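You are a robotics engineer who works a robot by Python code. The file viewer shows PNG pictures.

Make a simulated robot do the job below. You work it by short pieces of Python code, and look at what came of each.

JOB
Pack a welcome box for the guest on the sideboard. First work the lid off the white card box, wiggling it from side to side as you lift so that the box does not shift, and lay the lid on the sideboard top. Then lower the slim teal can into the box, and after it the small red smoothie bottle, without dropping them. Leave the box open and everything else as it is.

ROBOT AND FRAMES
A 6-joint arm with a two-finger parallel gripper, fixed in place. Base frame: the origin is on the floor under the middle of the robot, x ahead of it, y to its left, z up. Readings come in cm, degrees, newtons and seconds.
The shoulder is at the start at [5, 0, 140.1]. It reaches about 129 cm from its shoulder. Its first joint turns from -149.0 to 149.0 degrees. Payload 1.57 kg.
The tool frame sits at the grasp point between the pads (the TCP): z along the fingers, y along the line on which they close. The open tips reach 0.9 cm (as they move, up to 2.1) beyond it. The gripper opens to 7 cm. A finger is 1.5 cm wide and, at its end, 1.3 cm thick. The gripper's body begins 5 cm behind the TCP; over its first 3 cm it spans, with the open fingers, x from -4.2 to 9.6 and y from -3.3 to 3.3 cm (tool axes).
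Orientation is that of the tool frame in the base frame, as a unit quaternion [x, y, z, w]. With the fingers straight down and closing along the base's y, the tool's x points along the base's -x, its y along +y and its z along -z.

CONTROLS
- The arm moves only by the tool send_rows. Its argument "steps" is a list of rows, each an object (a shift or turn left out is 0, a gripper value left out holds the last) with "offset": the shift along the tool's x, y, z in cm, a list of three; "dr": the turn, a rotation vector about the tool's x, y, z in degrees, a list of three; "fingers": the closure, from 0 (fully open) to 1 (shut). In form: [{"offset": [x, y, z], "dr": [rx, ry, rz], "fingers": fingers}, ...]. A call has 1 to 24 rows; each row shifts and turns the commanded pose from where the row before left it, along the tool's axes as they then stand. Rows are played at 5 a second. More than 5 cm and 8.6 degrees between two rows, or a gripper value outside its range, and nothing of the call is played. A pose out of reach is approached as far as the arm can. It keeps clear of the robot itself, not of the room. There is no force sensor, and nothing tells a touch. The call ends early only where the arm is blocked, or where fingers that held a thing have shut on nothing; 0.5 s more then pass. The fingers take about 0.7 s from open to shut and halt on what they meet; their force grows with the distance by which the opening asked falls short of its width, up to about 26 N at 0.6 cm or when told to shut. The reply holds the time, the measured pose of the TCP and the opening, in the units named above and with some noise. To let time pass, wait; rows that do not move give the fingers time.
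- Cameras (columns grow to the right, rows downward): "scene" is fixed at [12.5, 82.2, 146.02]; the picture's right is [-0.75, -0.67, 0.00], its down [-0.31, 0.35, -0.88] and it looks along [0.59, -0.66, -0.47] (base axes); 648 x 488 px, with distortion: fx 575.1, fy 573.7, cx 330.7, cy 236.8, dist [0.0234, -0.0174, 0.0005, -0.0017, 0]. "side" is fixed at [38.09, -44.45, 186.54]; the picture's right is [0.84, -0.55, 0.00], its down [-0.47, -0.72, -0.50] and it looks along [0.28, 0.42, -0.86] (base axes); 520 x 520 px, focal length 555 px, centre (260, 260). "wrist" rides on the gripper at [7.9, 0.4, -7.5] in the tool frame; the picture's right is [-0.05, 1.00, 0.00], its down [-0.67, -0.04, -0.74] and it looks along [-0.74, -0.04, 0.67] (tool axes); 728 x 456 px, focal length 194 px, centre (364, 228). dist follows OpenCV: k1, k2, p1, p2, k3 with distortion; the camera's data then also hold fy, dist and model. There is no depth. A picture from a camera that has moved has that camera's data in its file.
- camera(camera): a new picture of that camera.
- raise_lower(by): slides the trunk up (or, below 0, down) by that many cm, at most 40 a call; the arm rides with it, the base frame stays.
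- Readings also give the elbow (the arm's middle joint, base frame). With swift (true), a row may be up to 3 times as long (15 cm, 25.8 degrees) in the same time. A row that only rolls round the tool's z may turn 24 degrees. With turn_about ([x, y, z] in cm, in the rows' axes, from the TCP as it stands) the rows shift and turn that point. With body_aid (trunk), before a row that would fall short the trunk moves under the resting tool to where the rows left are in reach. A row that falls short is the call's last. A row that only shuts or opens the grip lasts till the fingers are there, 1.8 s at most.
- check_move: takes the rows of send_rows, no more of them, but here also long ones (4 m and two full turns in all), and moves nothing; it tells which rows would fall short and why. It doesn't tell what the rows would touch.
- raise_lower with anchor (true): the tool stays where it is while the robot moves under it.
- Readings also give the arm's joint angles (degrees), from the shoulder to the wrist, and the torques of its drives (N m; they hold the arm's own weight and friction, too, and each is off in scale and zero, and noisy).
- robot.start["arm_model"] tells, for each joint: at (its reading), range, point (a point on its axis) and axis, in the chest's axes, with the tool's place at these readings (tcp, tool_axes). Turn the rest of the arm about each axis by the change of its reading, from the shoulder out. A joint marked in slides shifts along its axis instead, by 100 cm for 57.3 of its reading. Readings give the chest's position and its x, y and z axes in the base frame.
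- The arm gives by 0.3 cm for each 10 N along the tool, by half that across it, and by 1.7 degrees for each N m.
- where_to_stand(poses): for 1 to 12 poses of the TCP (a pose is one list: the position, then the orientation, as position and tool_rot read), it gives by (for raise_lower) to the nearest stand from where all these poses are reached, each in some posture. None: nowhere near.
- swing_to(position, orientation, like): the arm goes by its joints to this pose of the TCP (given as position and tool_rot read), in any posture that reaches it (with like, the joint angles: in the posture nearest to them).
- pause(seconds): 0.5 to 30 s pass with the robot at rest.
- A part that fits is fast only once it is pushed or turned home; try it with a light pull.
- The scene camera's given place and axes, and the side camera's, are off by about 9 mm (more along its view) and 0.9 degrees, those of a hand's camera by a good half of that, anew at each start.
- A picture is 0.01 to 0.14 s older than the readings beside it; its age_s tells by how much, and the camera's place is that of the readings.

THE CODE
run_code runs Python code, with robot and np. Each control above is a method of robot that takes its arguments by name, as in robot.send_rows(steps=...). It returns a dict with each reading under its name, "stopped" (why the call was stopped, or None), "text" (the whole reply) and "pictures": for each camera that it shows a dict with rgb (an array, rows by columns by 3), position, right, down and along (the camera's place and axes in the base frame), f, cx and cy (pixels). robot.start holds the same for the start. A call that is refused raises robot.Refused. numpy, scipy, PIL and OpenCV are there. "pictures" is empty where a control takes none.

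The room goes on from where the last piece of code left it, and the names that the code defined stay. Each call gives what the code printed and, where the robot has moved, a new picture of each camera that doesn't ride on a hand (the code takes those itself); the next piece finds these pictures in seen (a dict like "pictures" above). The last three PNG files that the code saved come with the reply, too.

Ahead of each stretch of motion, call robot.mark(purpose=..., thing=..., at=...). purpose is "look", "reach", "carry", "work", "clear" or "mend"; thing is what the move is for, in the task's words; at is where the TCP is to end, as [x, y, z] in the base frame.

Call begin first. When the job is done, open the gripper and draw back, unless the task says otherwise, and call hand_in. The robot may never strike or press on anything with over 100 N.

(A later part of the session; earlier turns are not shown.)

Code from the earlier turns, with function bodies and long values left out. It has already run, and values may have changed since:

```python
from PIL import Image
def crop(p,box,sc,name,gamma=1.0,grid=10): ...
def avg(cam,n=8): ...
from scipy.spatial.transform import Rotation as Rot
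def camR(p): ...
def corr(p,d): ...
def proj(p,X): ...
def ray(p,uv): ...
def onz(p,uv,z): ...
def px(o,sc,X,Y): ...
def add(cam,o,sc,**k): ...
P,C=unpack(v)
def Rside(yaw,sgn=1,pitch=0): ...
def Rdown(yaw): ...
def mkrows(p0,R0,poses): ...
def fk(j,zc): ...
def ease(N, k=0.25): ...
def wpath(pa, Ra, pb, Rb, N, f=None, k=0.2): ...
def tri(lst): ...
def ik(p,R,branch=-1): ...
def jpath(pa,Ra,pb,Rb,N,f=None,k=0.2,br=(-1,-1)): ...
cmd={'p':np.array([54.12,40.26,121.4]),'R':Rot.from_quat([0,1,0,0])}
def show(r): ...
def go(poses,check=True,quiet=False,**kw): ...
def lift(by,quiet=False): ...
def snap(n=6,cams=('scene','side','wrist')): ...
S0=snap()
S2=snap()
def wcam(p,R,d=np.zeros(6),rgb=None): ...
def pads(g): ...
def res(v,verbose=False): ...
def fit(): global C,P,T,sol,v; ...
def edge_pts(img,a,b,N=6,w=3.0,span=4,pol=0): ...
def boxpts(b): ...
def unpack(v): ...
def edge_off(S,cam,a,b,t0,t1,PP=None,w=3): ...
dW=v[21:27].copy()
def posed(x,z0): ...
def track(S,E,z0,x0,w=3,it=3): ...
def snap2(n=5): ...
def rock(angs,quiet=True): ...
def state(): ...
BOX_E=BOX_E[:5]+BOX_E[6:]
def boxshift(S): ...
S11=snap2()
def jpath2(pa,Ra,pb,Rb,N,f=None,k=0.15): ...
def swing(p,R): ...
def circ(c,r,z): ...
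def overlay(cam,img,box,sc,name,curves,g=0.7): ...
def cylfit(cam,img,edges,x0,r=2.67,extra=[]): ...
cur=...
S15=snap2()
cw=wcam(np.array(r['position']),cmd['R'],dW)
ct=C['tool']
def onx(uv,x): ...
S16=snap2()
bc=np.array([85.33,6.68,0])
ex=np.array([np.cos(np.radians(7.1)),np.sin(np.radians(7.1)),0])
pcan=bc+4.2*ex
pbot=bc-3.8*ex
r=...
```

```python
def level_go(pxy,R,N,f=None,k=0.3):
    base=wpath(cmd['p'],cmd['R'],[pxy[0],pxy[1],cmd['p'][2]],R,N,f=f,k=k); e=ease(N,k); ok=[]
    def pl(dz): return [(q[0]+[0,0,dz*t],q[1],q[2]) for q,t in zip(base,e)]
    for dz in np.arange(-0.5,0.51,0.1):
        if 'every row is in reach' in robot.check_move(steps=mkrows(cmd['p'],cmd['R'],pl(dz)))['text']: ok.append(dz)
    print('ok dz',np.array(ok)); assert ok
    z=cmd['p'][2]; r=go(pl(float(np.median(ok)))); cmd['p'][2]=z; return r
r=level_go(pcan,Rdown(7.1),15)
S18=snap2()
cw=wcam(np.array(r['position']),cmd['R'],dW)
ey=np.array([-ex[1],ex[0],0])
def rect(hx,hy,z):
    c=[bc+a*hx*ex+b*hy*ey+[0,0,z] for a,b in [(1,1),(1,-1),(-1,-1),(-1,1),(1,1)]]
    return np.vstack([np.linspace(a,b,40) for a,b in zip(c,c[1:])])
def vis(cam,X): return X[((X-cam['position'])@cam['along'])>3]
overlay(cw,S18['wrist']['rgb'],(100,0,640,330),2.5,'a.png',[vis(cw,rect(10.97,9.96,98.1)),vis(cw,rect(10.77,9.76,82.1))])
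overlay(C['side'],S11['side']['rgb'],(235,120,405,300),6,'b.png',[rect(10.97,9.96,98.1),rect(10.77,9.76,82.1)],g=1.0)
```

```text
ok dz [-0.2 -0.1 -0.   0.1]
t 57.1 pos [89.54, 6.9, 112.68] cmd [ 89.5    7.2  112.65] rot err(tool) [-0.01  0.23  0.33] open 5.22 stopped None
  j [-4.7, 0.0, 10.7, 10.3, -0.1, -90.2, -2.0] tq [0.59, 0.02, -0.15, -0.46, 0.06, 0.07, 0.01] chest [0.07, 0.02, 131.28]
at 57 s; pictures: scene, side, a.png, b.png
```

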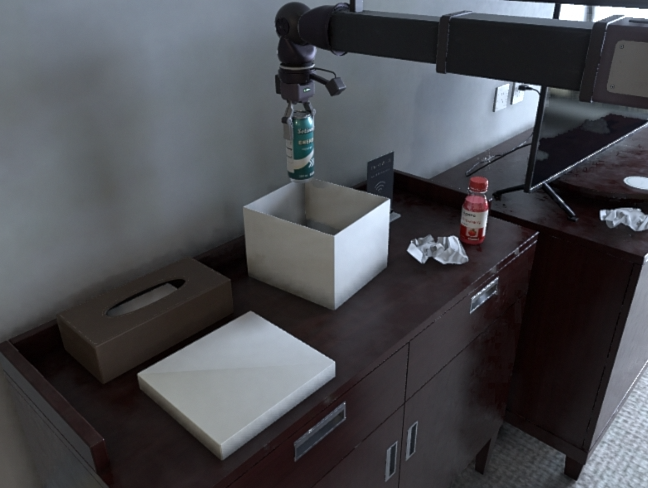

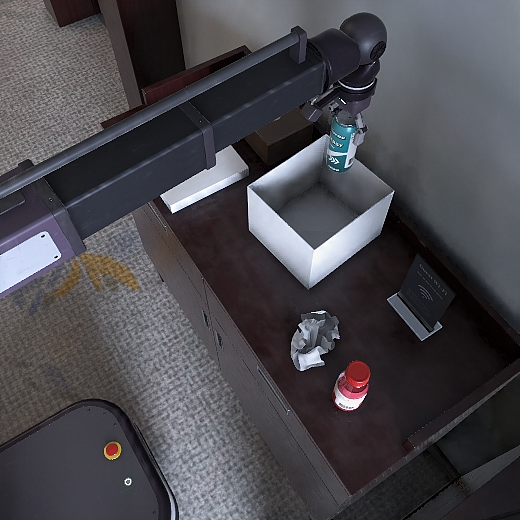

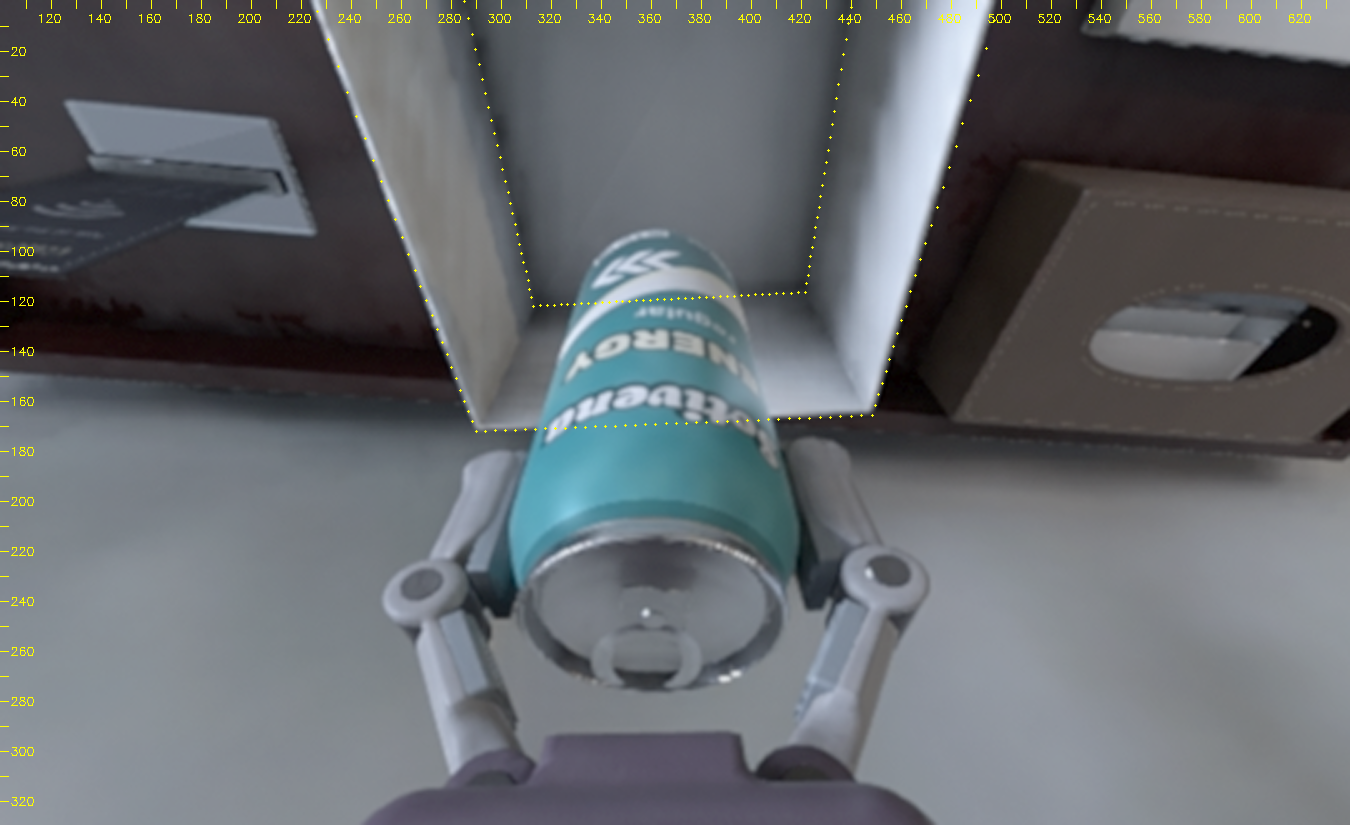

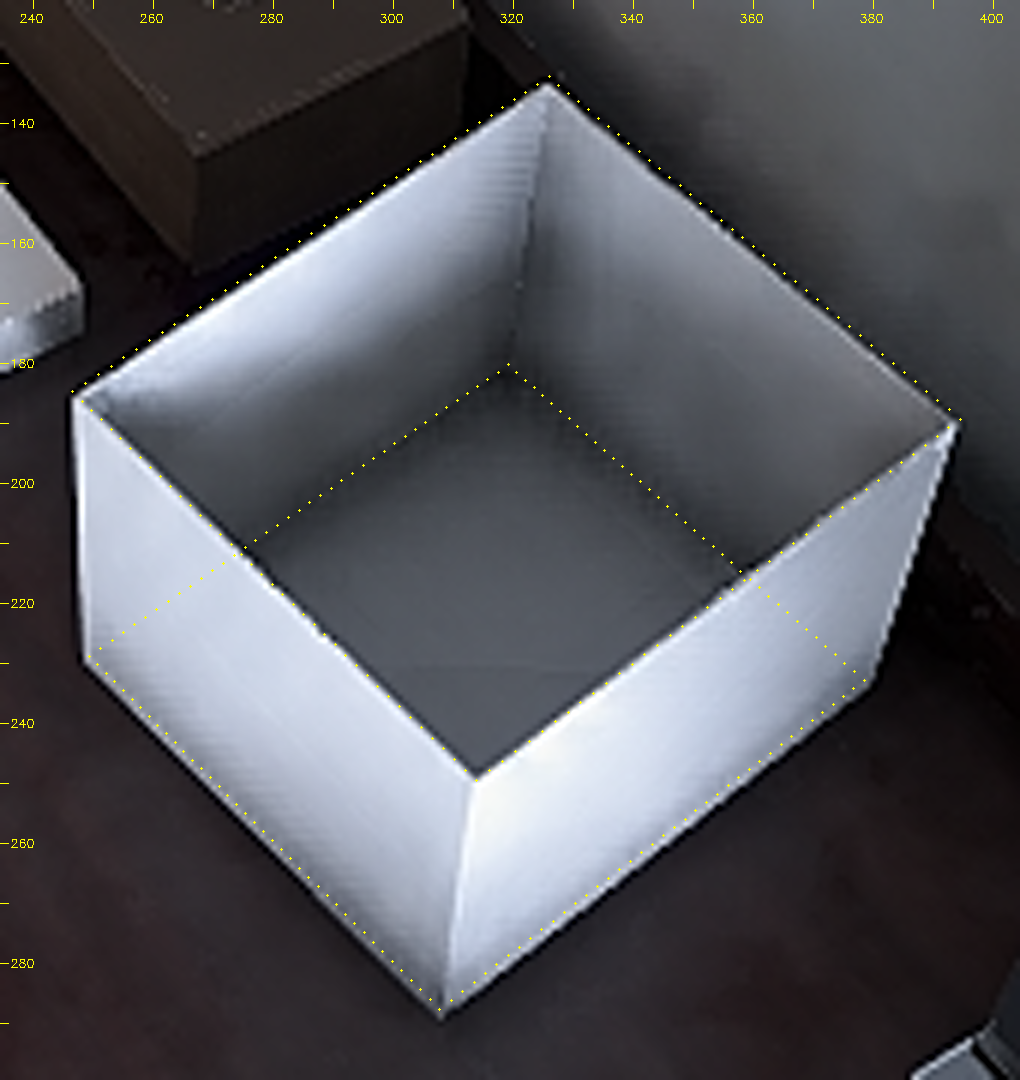

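```python
r=lift(-19.85)
S19=snap2()
crop(S19['wrist'],(230,0,500,330),3,'a.png',0.7)
```

```text
t 59.9 pos [89.52, 6.9, 93.18] cmd [89.5   7.2  92.85] rot err(tool) [-0.12  0.11  0.33] open 5.22 stopped None
  j [-4.7, 0.0, 10.8, 10.4, 0.0, -90.1, -2.1] tq [1.25, 0.02, -0.84, -1.01, -0.2, -0.04, -0.03] chest [-0.0, 0.02, 111.6]
at 60 s; pictures: scene, side, a.png
```

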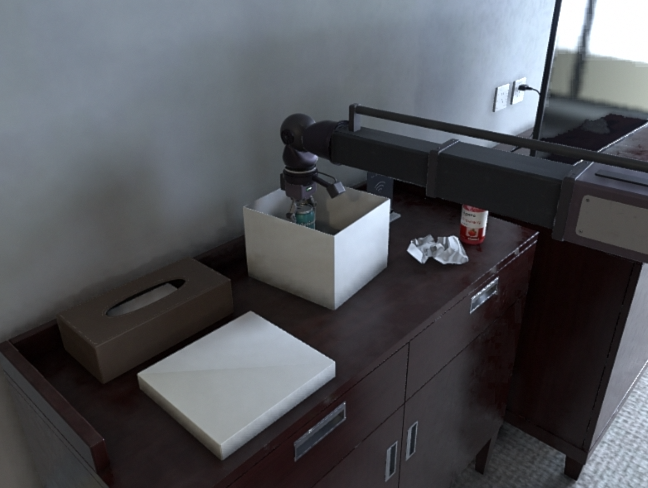

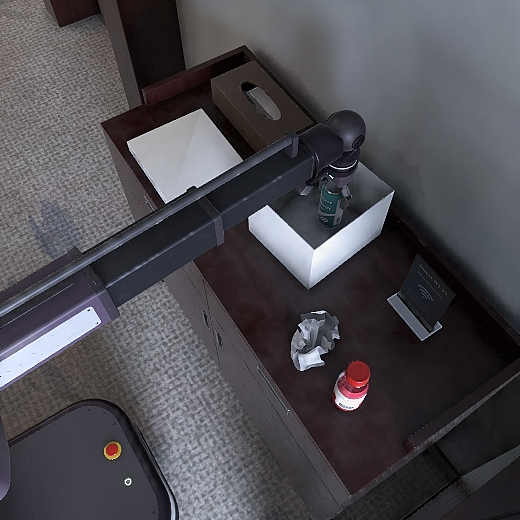

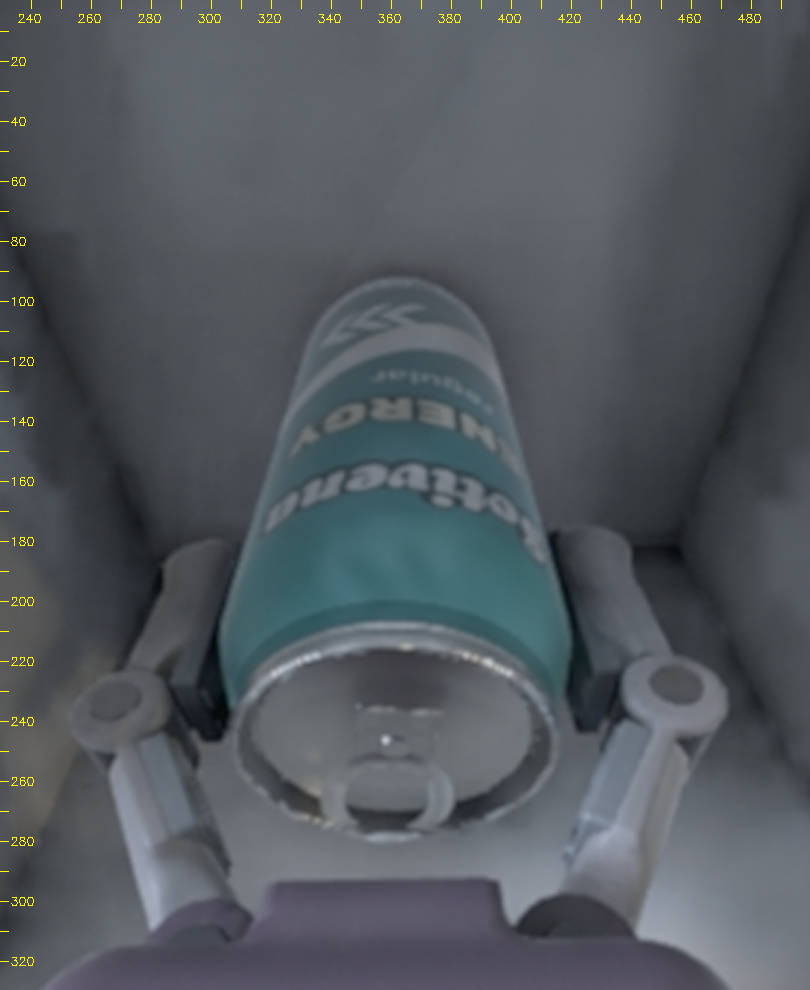

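```python
robot.mark(purpose='clear',thing='slim teal can',at=[float(pcan[0]),float(pcan[1]),103.0])
r=go([(cmd['p'],cmd['R'],0.0)],check=False)
assert r['opening']>6.7
r=lift(103.0-cmd['p'][2])
S20=snap2()
cb=onz(C['side'],(358.07,370.64),97.1)
robot.mark(purpose='reach',thing='small red smoothie bottle',at=[68.42,-27.55,96.8])
cmd['p'][:2]=[89.52,6.98]
r=level_go([68.42,-27.55],Rdown(7.1),13)
S21=snap2()
cw=wcam(np.array(r['position']),Rot.from_quat(r['tool_rot']),dW)
overlay(cw,S21['wrist']['rgb'],(260,30,480,240),5,'a.png',cur[3:])
```

```text
t 60.6 pos [89.58, 6.99, 92.81] cmd [89.5   7.2  92.85] rot err(tool) [-0.11 -0.01 -0.12] open 7.0 stopped None
  j [-4.7, 0.0, 10.7, 10.3, 0.1, -90.0, -2.4] tq [-0.36, 0.02, 0.15, -0.04, -0.01, -0.04, 0.0] chest [0.0, -0.02, 111.47]
t 62.1 pos [89.36, 6.97, 103.08] cmd [ 89.5   7.2 103. ] rot err(tool) [-0.11 -0.01 -0.12] open 7.0 stopped None
  j [-4.7, 0.0, 10.7, 10.3, 0.1, -90.0, -2.4] tq [-0.27, 0.03, 0.23, -0.07, 0.01, 0.01, 0.0] chest [-0.06, -0.07, 121.68]
ok dz [-0.2 -0.1 -0.   0.1  0.2]
t 63.8 pos [81.22, -6.62, 102.96] cmd [ 68.42 -27.55 103.  ] rot err(tool) [-0.11 -0.01 -0.12] open 7.0 stopped None
  j [5.1, 0.0, 8.3, 7.9, 0.1, -90.0, -12.2] tq [-0.33, 0.03, -0.03, -0.22, -0.08, -0.11, 0.04] chest [0.08, 0.04, 121.56]
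at 64 s; pictures: scene, side, a.png
```

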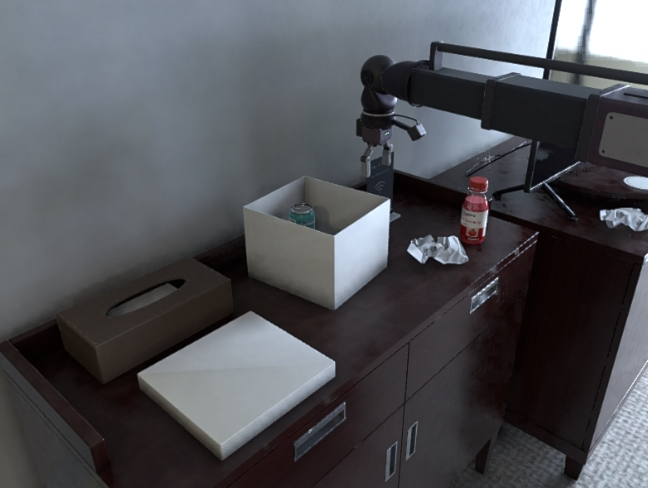

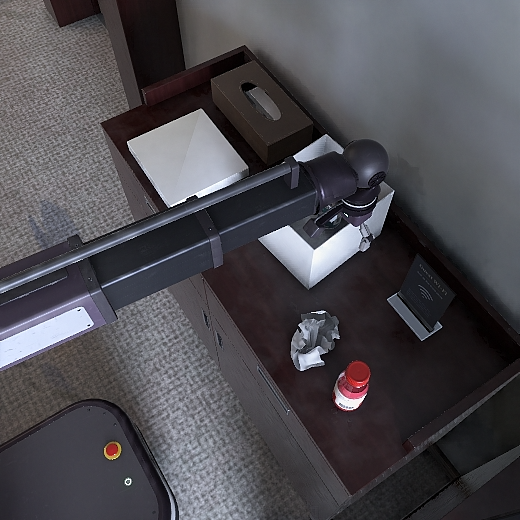

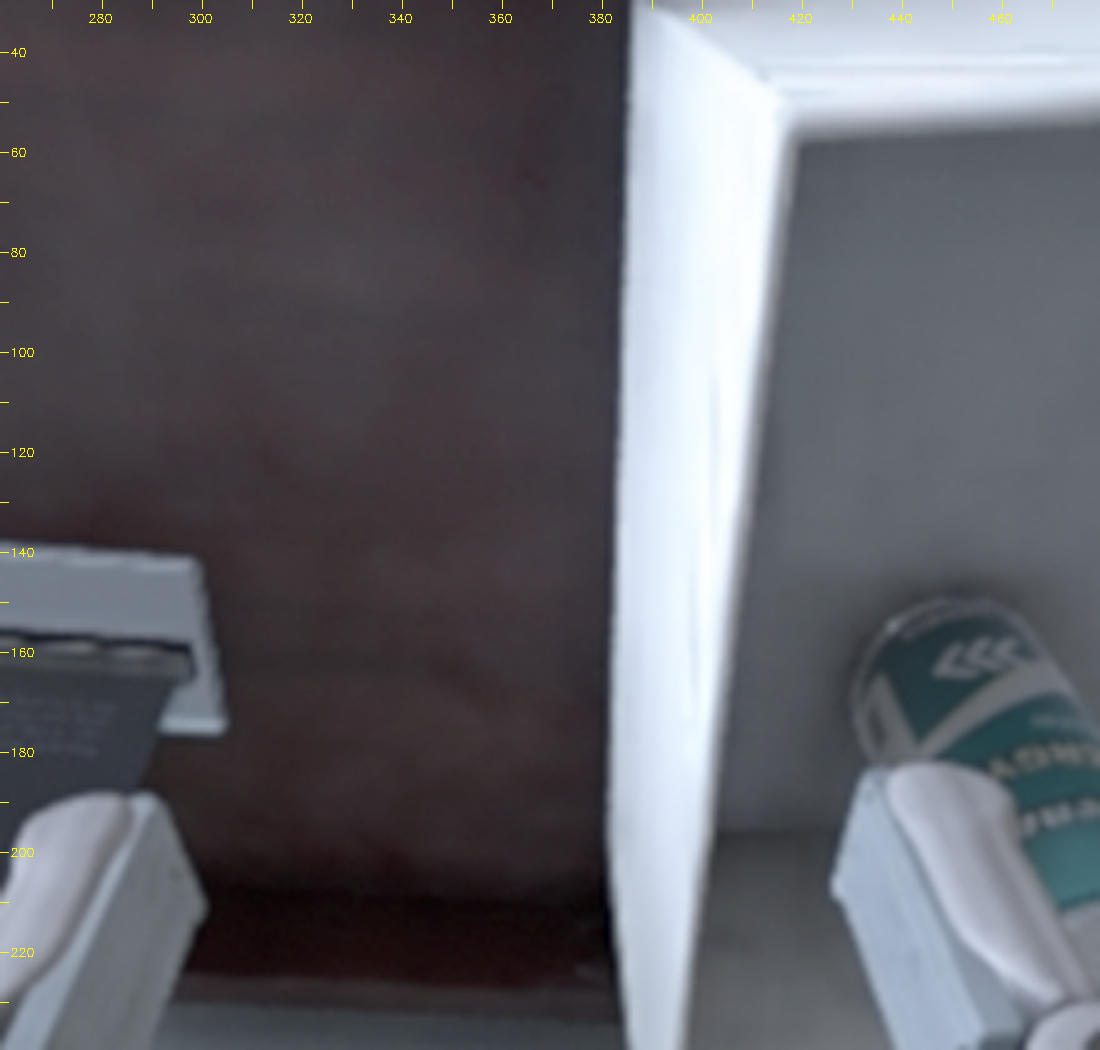

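```python
print(r['text'])
```

```text
time_s: 63.8
position: [81.22, -6.62, 102.96]
tool_rot: [-0.063, 0.998, 0.001, 0.0]
opening: 7.0
joint angles: [5.1, 0.0, 8.3, 7.9, 0.1, -90.0, -12.2]
joint torques: [-0.33, 0.03, -0.03, -0.22, -0.08, -0.11, 0.04]
elbow: [70.93, -5.92, 121.59]
out of reach, approached as far as the arm can: row 6 (row 6: the arm can't take that pose from this posture; short by 2.2 cm and 0.0 degrees)
joints allow a turn about the tool's z of: [180.0, -160.0]
trunk travel left (down, up): [-71.1, 25.9]
chest position: [0.08, 0.04, 121.56]
chest axes: [[1.0, 0.0, -0.0002], [0.0, 1.0, -0.0002], [0.0002, 0.0002, 1.0]]
at 64 s; pictures: none, as the robot has not moved
```

```python
r=swing([68.42,-27.55,103.0],Rdown(7.1))
S21=snap2()
cw=wcam(np.array(r['position']),Rot.from_quat(r['tool_rot']),dW)
overlay(cw,S21['wrist']['rgb'],(260,30,480,240),5,'a.png',cur[3:])
```

```text
t 65.9 pos [68.42, -27.5, 102.92] cmd [ 68.42 -27.55 103.  ] rot err(tool) [-0.11 -0.01 -0.12] open 7.0 stopped None
  j [23.5, 0.0, 6.2, 5.9, 0.1, -90.0, -30.6] tq [-0.56, 0.02, -0.12, -0.39, -0.09, -0.07, 0.03] chest [0.05, 0.02, 121.57]
at 66 s; pictures: scene, side, a.png
```

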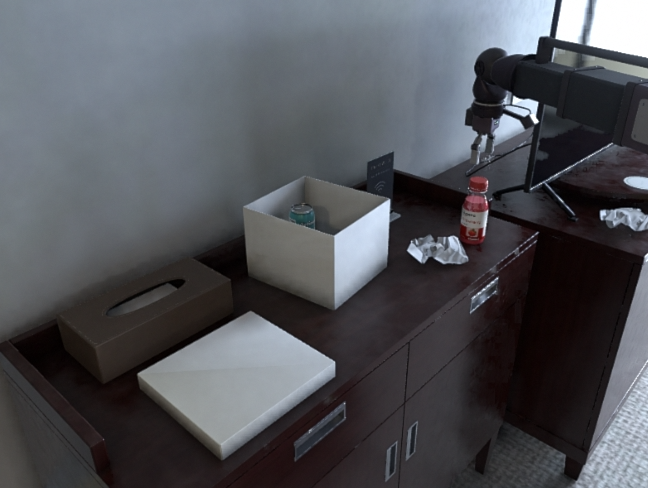

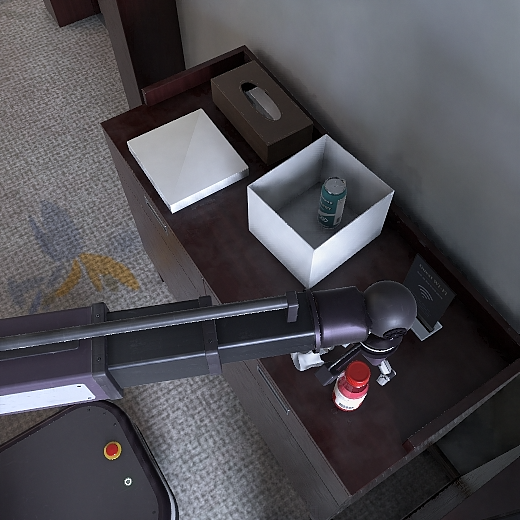

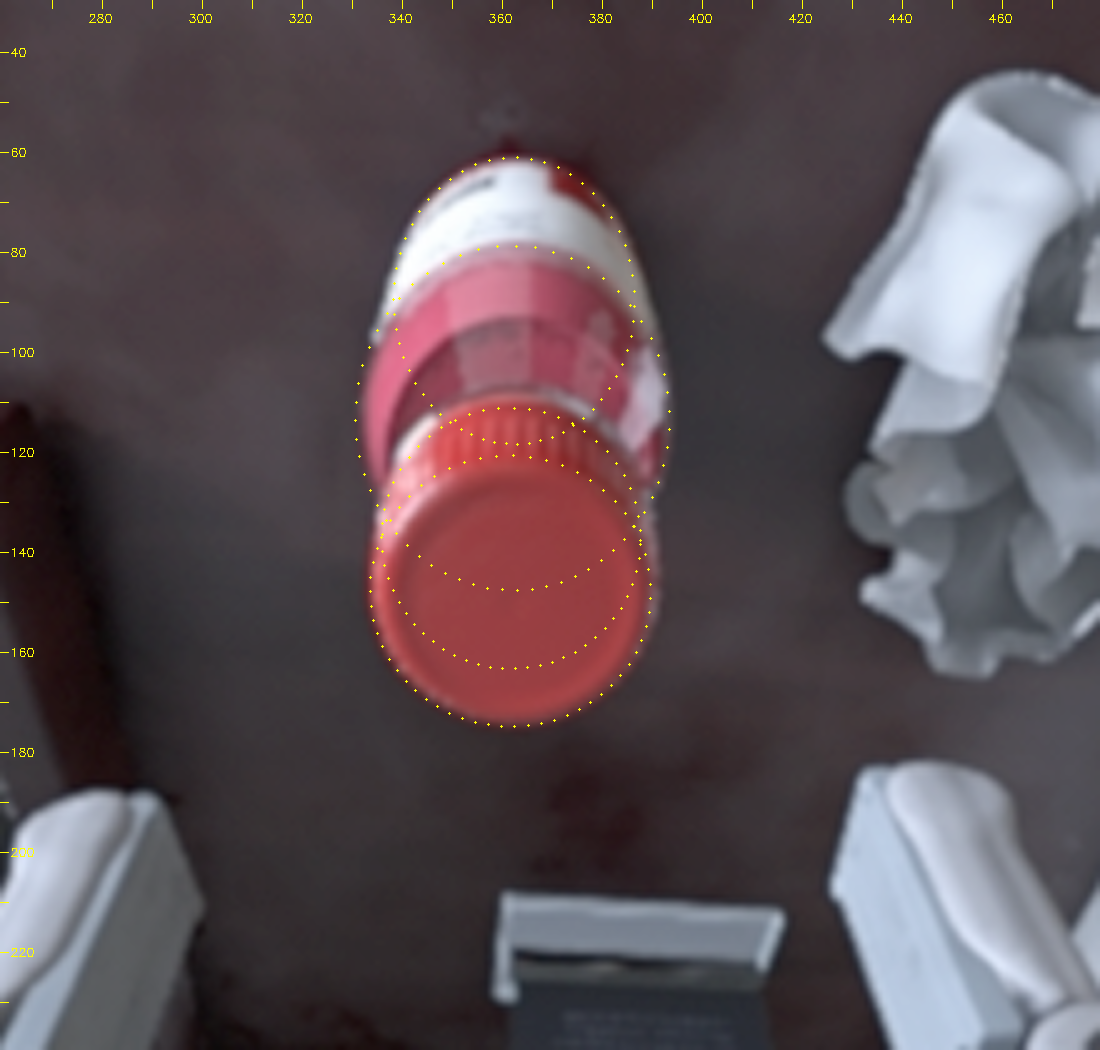

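```python
r=lift(96.8-103.0)
S22=snap2()
cw=wcam(np.array(r['position']),Rot.from_quat(r['tool_rot']),dW)
overlay(cw,S22['wrist']['rgb'],(220,40,510,300),4,'a.png',cur[3:])
```

```text
t 67.0 pos [68.44, -27.6, 96.65] cmd [ 68.42 -27.55  96.8 ] rot err(tool) [-0.11 -0.01 -0.12] open 7.0 stopped None
  j [23.5, 0.0, 6.2, 5.9, 0.1, -90.0, -30.6] tq [0.19, 0.02, -0.15, -0.4, 0.0, -0.01, 0.0] chest [0.07, 0.0, 115.33]
at 67 s; pictures: scene, side, a.png
```

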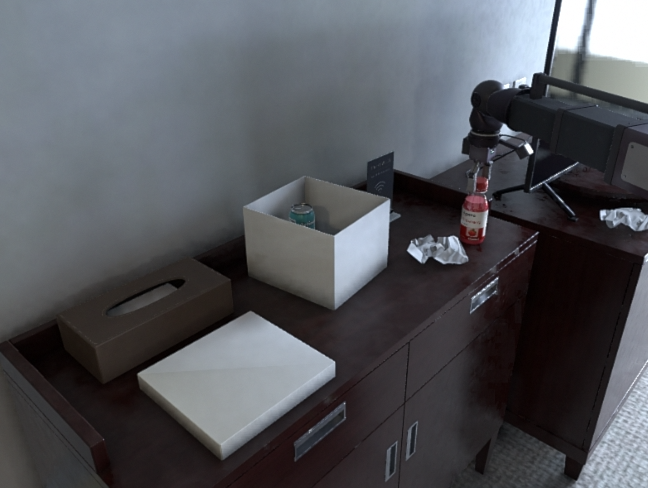

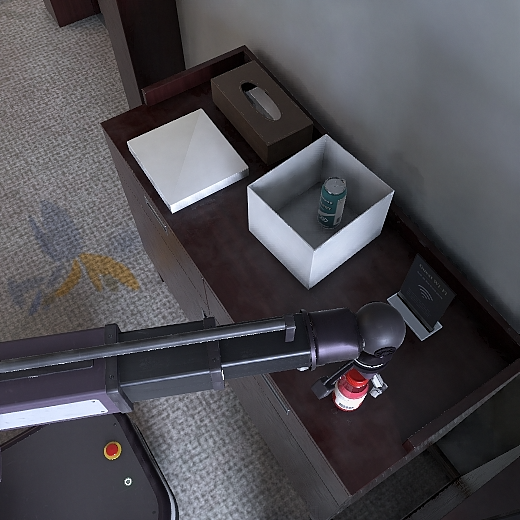

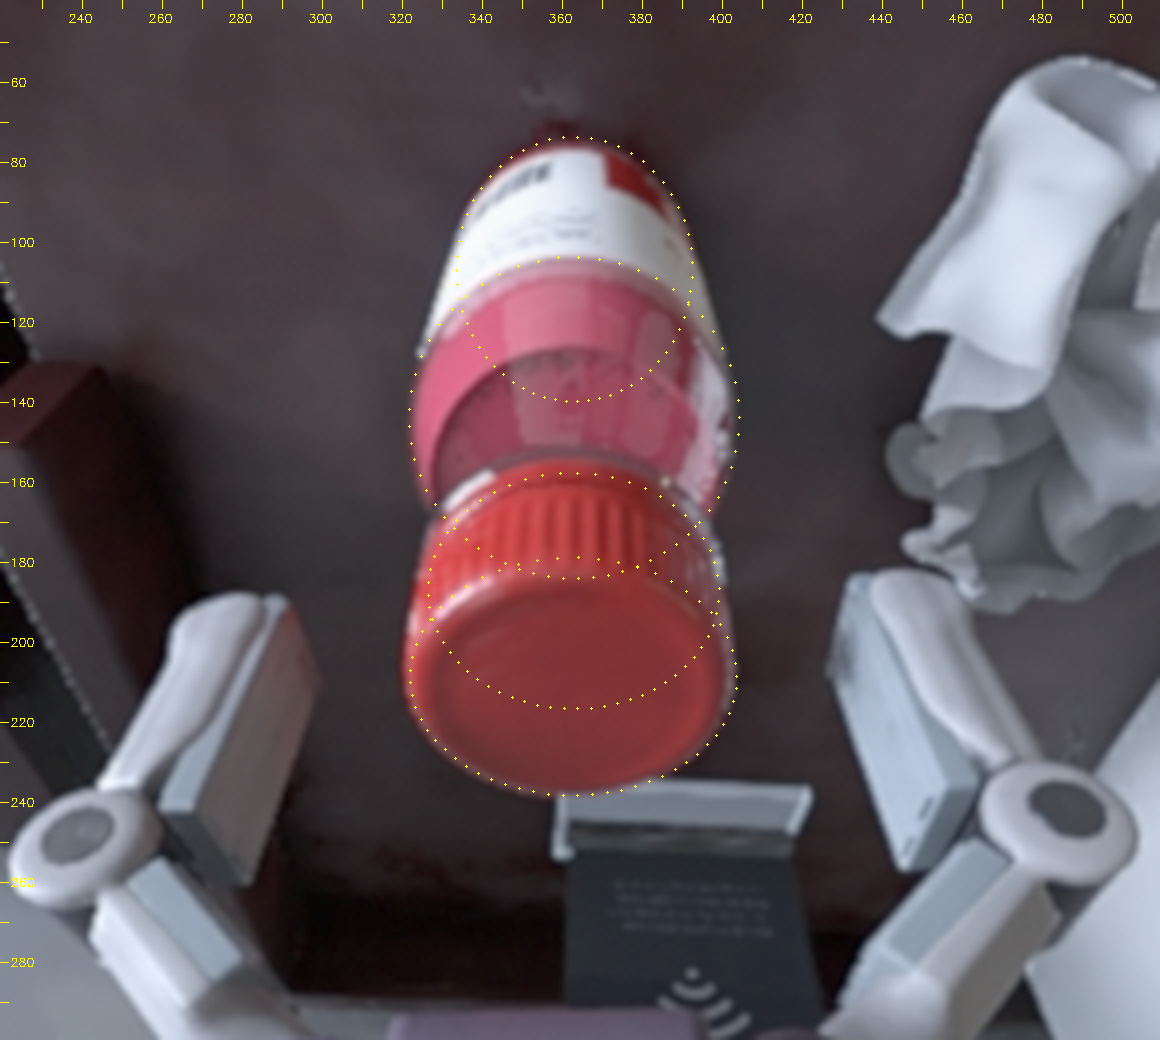

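```python
r=go([(cmd['p'],cmd['R'],0.57)],check=False)
S23=snap2()
crop(S23['wrist'],(260,40,470,300),3,'a.png',0.7)
if 3.5<r['opening']<4.4:
    robot.mark(purpose='carry',thing='small red smoothie bottle',at=[float(pbot[0]),float(pbot[1]),97.0])
    r=lift(20.0)
    S24=snap2()
    crop(S24['wrist'],(260,40,470,300),3,'b.png',0.7)
```

```text
t 67.8 pos [68.35, -27.55, 96.91] cmd [ 68.42 -27.55  96.8 ] rot err(tool) [ 0.    0.   -0.12] open 4.02 stopped None
  j [23.5, 0.0, 6.2, 5.9, 0.1, -90.0, -30.6] tq [0.07, 0.02, 0.23, -0.23, -0.06, -0.08, 0.01] chest [-0.06, 0.15, 115.45]
t 70.5 pos [68.53, -27.53, 116.82] cmd [ 68.42 -27.55 116.8 ] rot err(tool) [-0.11 -0.01 -0.12] open 4.02 stopped None
  j [23.5, 0.0, 6.2, 5.9, 0.1, -90.0, -30.6] tq [0.27, 0.03, 0.29, 0.04, 0.02, -0.06, -0.03] chest [0.18, 0.04, 135.5]
at 71 s; pictures: scene, side, a.png, b.png
```

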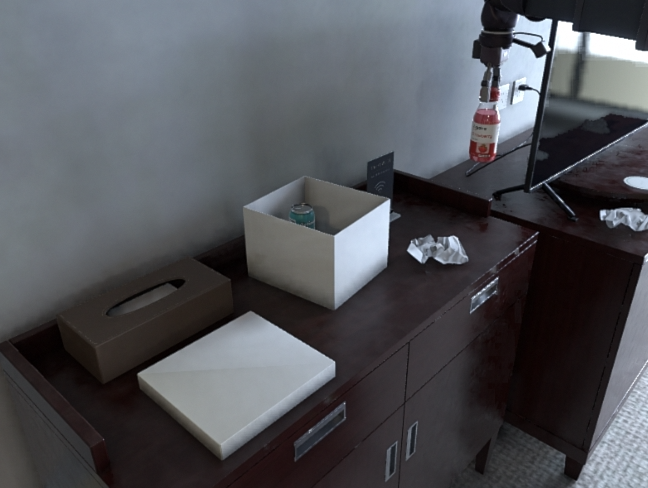

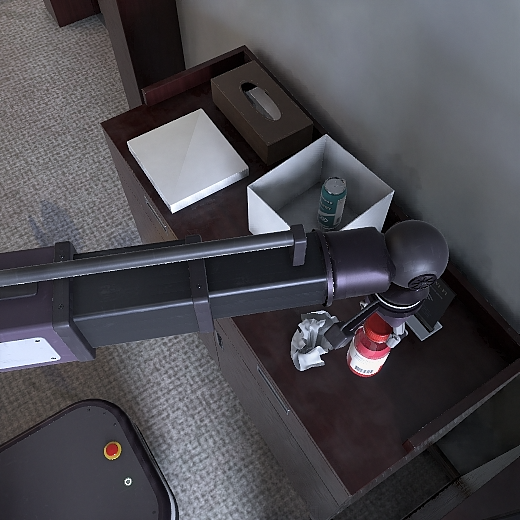

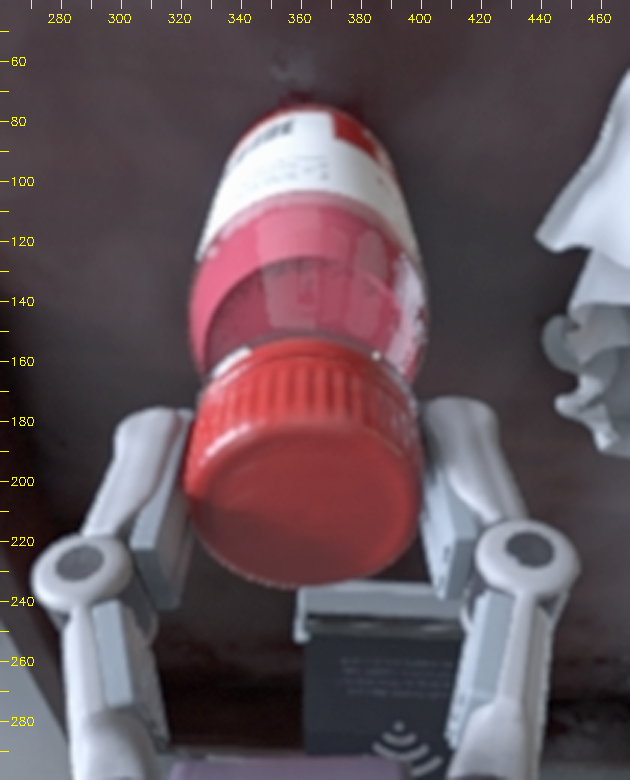

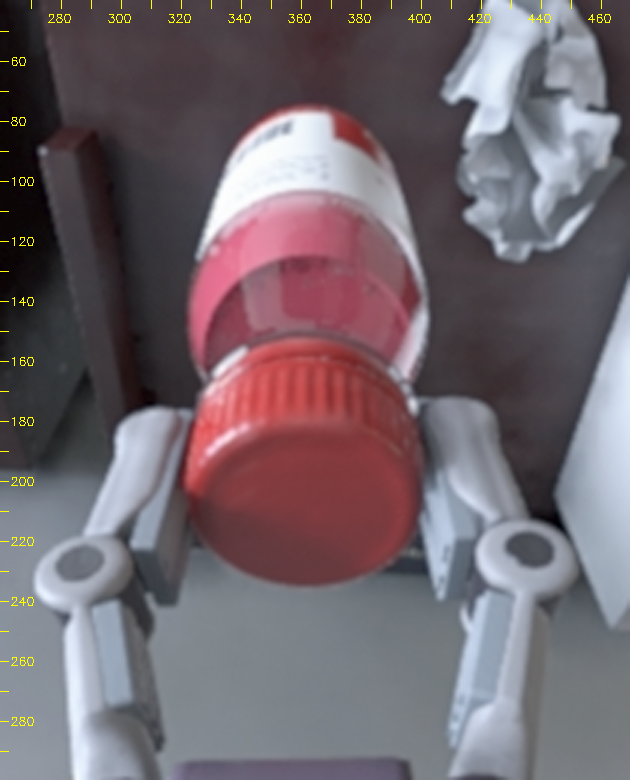

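```python
pbot=bc-4.2*ex+[0,-0.15,0]
robot.mark(purpose='carry',thing='small red smoothie bottle',at=[float(pbot[0]),float(pbot[1]),97.05])
r=swing([pbot[0],pbot[1],116.85],Rdown(7.1))
S25=snap2()
cw=wcam(np.array(r['position']),Rot.from_quat(r['tool_rot']),dW)
overlay(cw,S25['wrist']['rgb'],(200,0,540,300),3.5,'a.png',[vis(cw,rect(10.97,9.96,98.1)),circ([89.55,6.97],2.3,95.3)])
```

```text
t 73.3 pos [81.16, 6.0, 116.8] cmd [ 81.16   6.01 116.85] rot err(tool) [ 0.    0.   -0.12] open 4.02 stopped None
  j [-4.5, 0.0, 8.3, 8.0, 0.0, -90.0, -2.6] tq [0.48, 0.02, 0.33, 0.07, 0.09, 0.02, -0.01] chest [0.18, 0.06, 135.49]
at 73 s; pictures: scene, side, a.png
```

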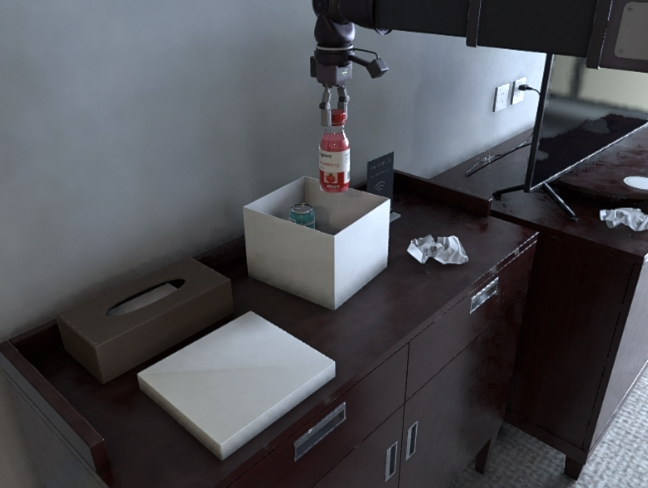

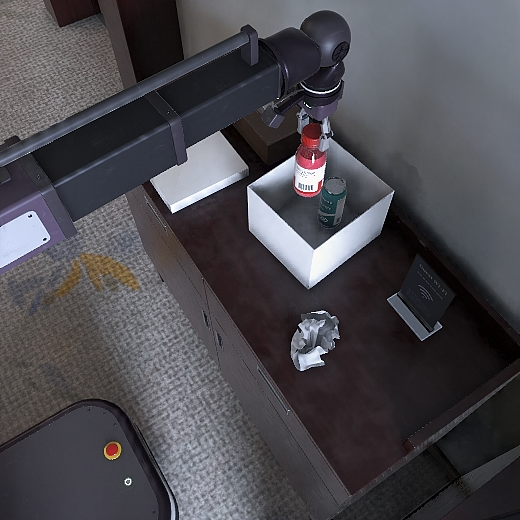

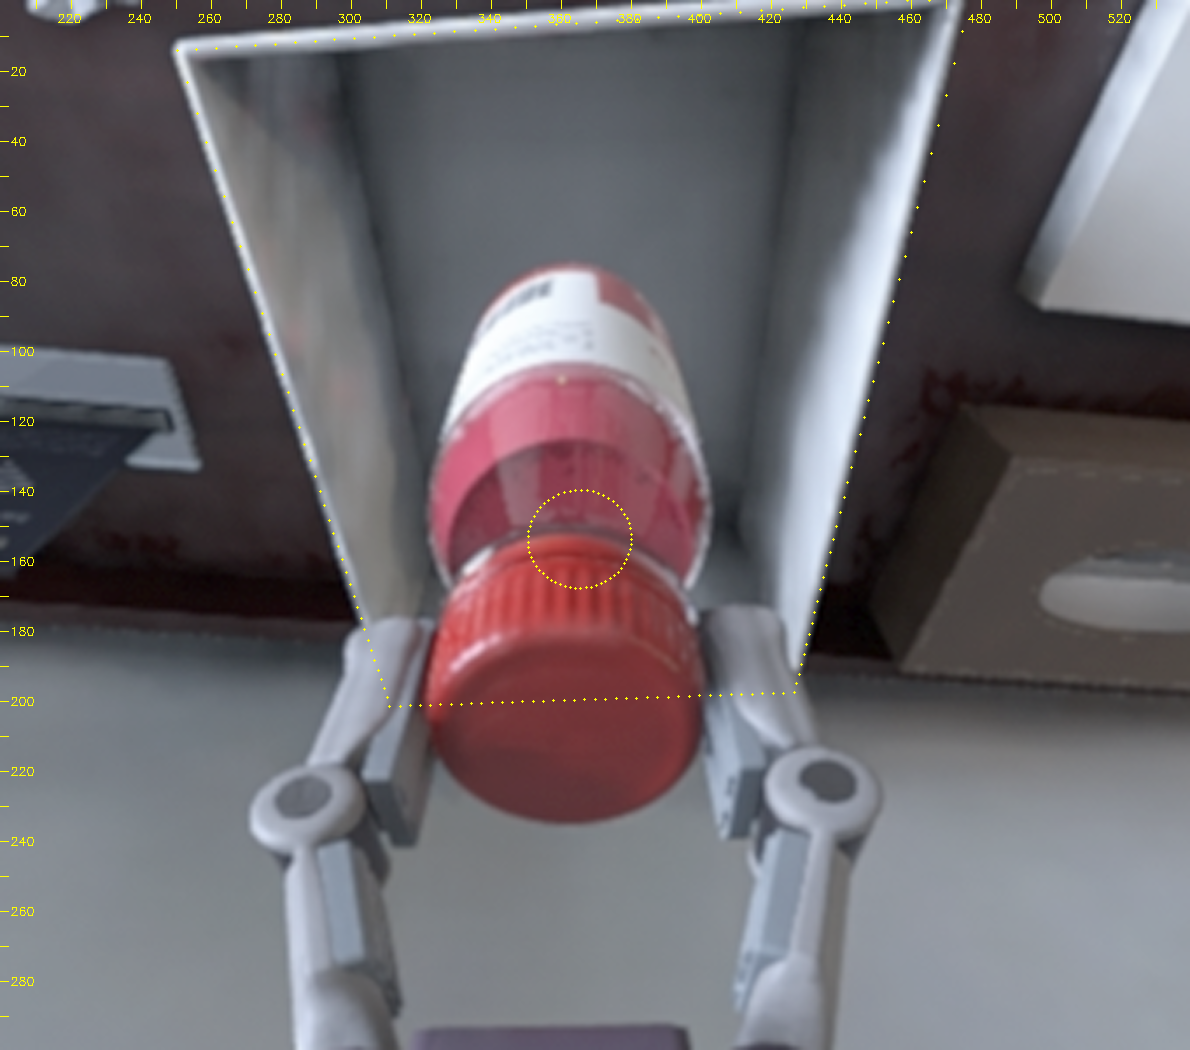

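```python
r=lift(-19.78)
S26=snap2()
crop(S26['wrist'],(260,40,470,300),3,'a.png',0.7)
crop(S26['side'],(235,120,405,300),5,'b.png',0.8)
for S in (S25,S26): print(edge_pts(S['wrist']['rgb'],(356,234.5),(368,234.5),N=2,w=4))
```

```text
t 75.9 pos [80.89, 6.05, 97.14] cmd [81.16  6.01 97.07] rot err(tool) [-0.2  -0.47 -0.01] open 4.02 stopped None
  j [-4.5, 0.0, 8.3, 8.0, 0.1, -89.7, -2.6] tq [0.61, 0.02, -1.36, -2.41, -0.09, -0.62, 0.01] chest [-0.23, -0.05, 115.66]
[array([356. , 234.7]), array([368. , 234.7])]
[array([356. , 234.5]), array([368. , 234.7])]
at 76 s; pictures: scene, side, a.png, b.png
```

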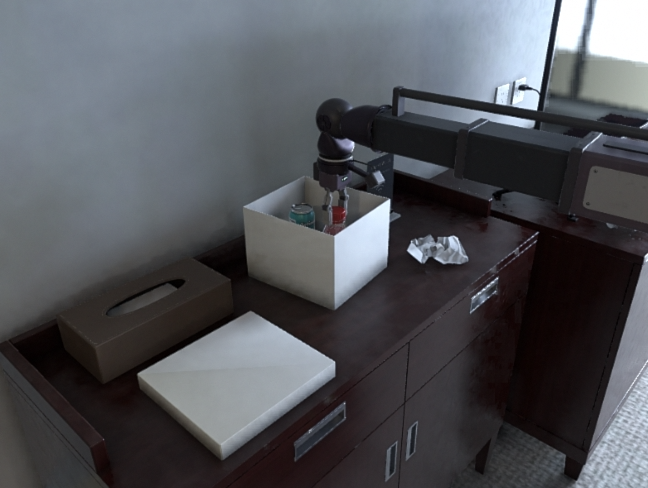

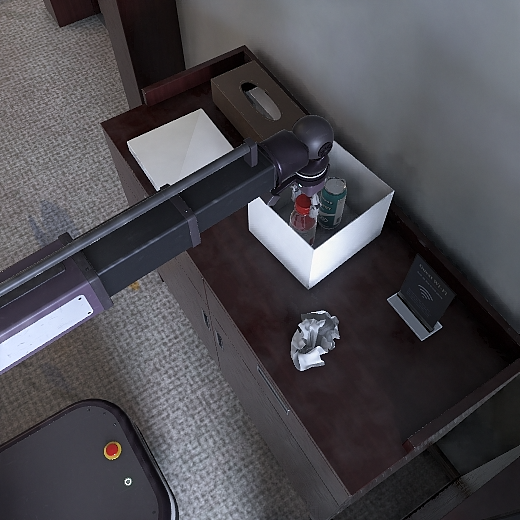

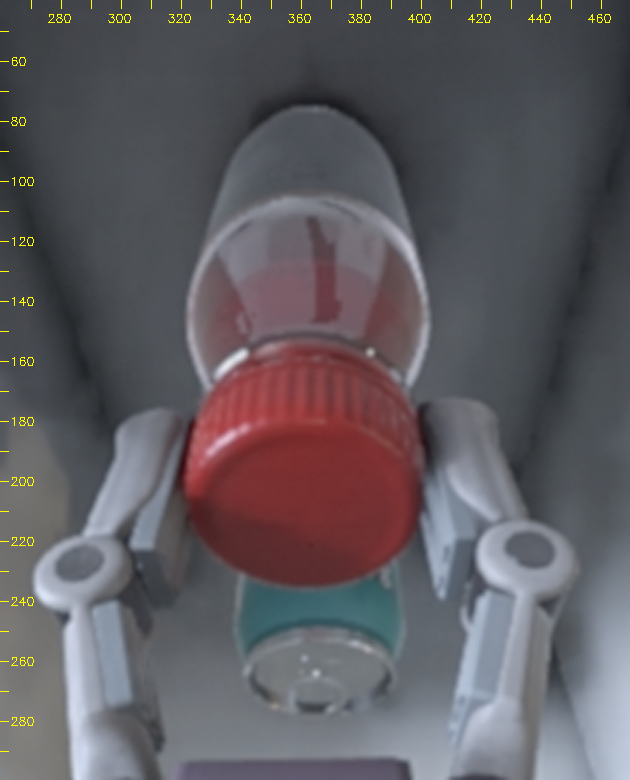

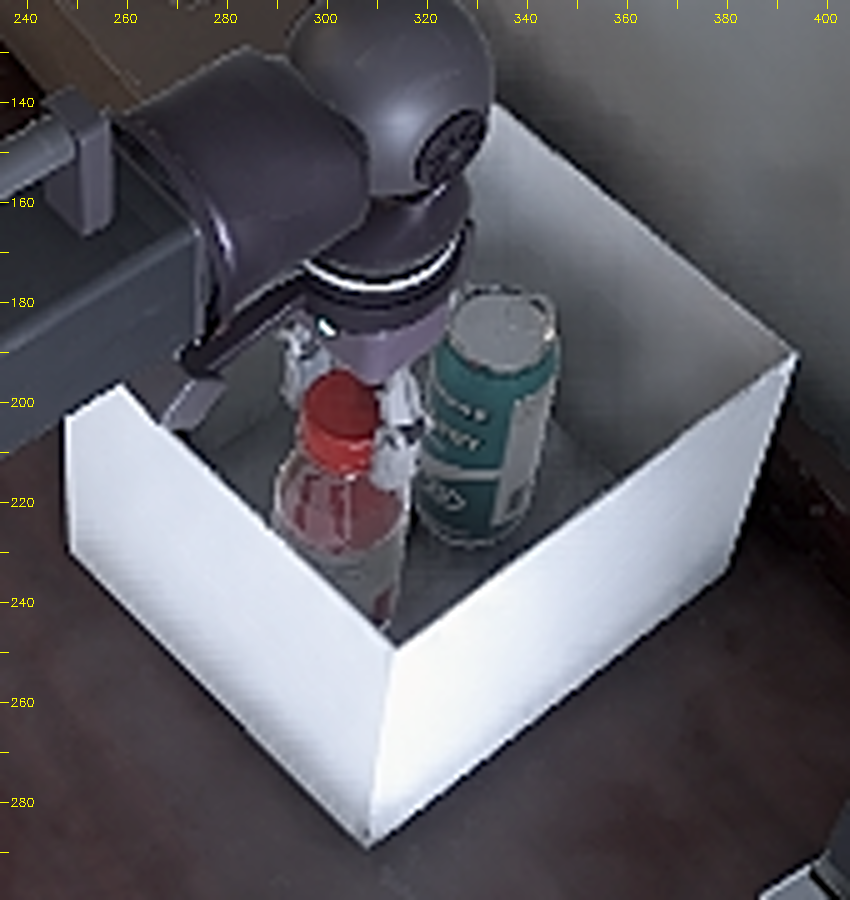

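```python
robot.mark(purpose='clear',thing='small red smoothie bottle',at=[float(pbot[0]),float(pbot[1]),119.0])
r=go([(cmd['p'],cmd['R'],0.0)],check=False)
assert r['opening']>6.7
r=lift(22)
S27=snap2()
Image.fromarray((255*(S27['wrist']['rgb']/255)**0.7).astype(np.uint8)).resize((1456,912),Image.LANCZOS).save('w.png')
crop(S27['side'],(235,120,405,300),5,'b.png',0.8)
print('box edge shift since start (px)',[round(float(np.median(edge_off(S27,*e)-edge_off(S0,*e))),2) for e in BOX_E[:5]])
```

```text
t 76.6 pos [81.25, 6.13, 96.98] cmd [81.16  6.01 97.07] rot err(tool) [ 0.24 -0.1  -0.12] open 6.99 stopped None
  j [-4.6, 0.0, 8.3, 8.0, -0.2, -90.0, -2.5] tq [-0.21, 0.02, 0.09, -0.12, -0.01, -0.04, 0.0] chest [-0.05, 0.07, 115.63]
t 79.4 pos [81.13, 6.03, 119.02] cmd [ 81.16   6.01 119.07] rot err(tool) [ 0.24 -0.1  -0.12] open 6.99 stopped None
  j [-4.6, 0.0, 8.3, 8.0, -0.2, -90.0, -2.5] tq [-0.15, 0.03, 0.0, -0.31, 0.01, 0.0, 0.0] chest [-0.02, 0.03, 137.67]
box edge shift since start (px) [0.1, 1.4, 0.8, 1.3, 0.8]
at 79 s; pictures: scene, side, w.png, b.png
```

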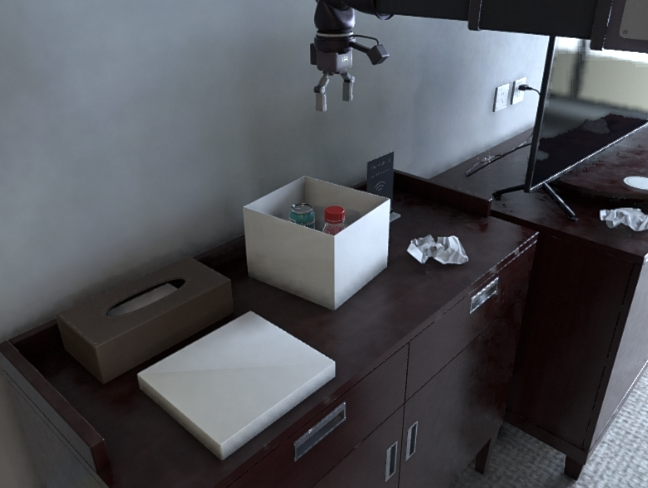

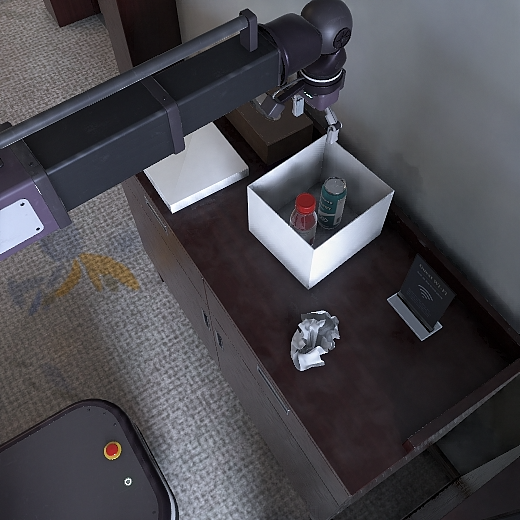

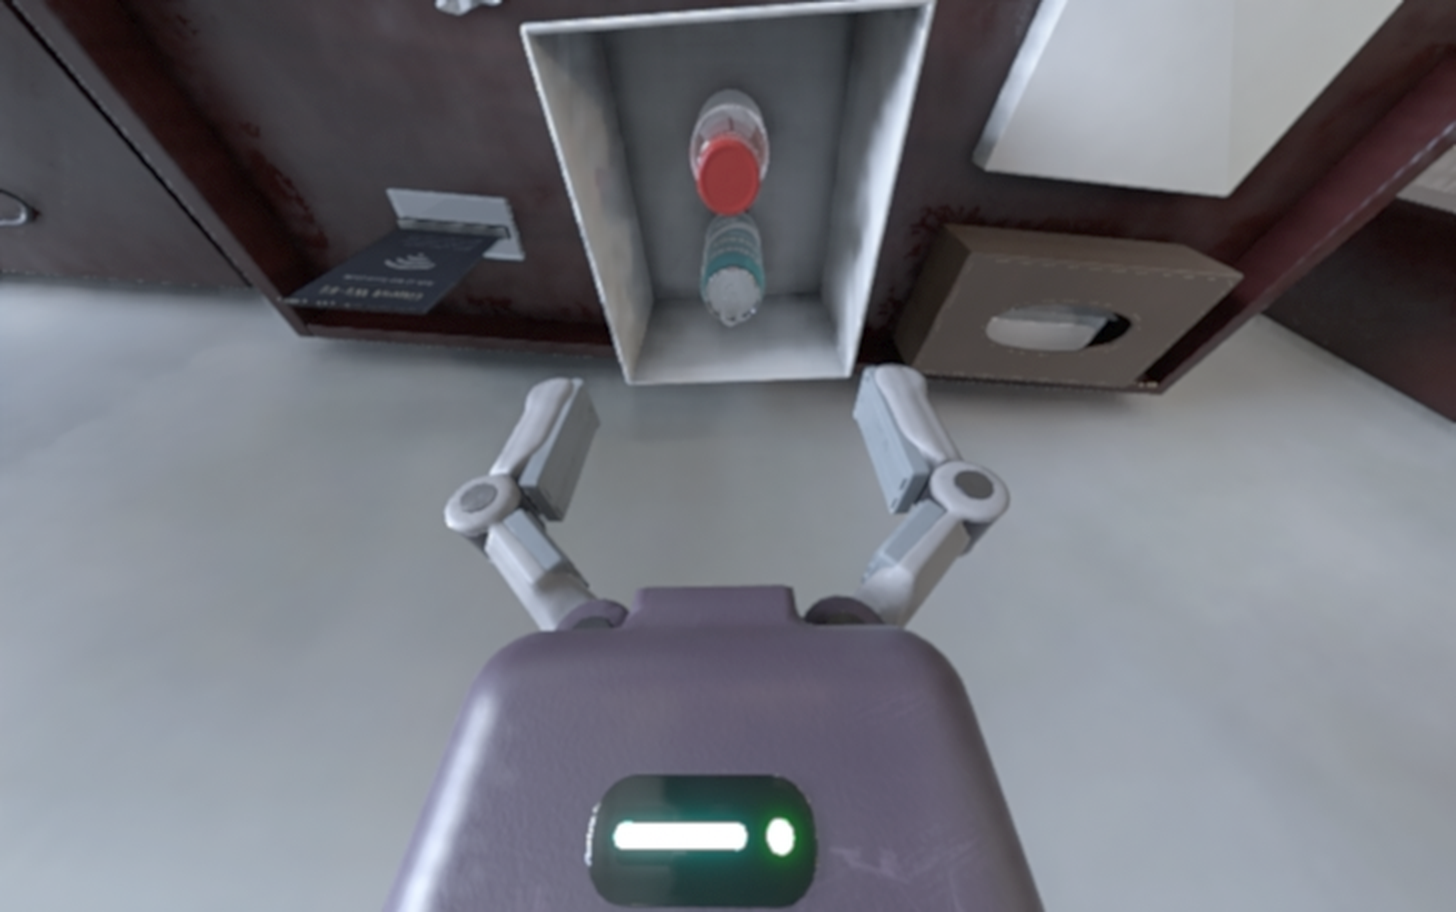

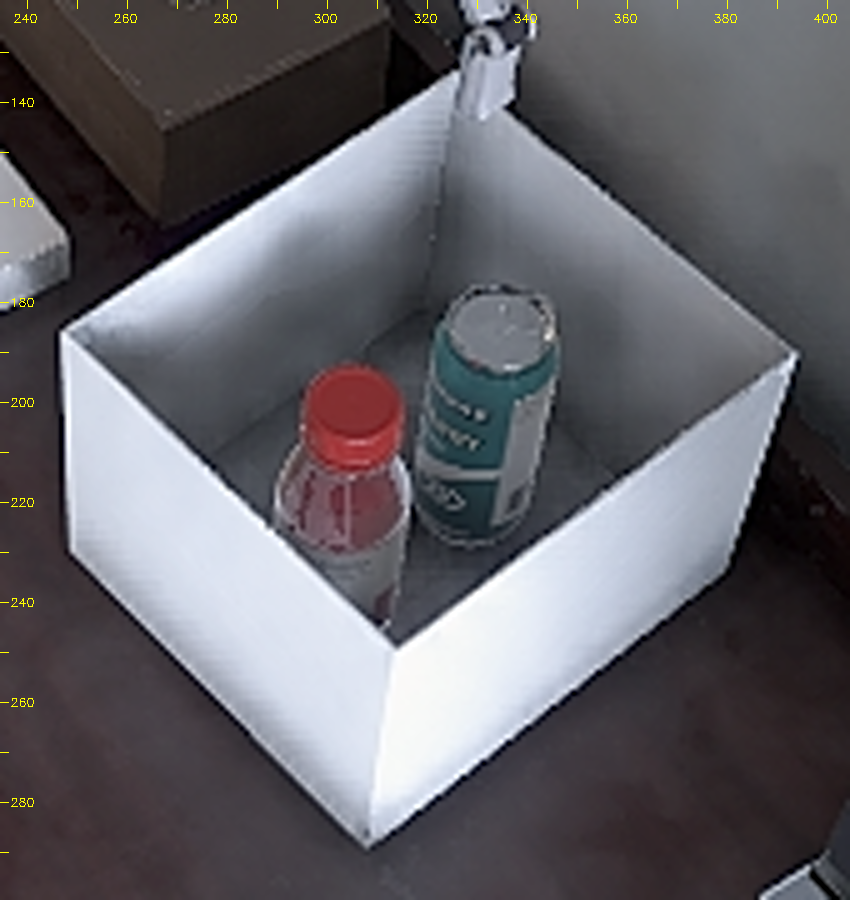

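Request:
hand_in()

```text
Handed in.
```

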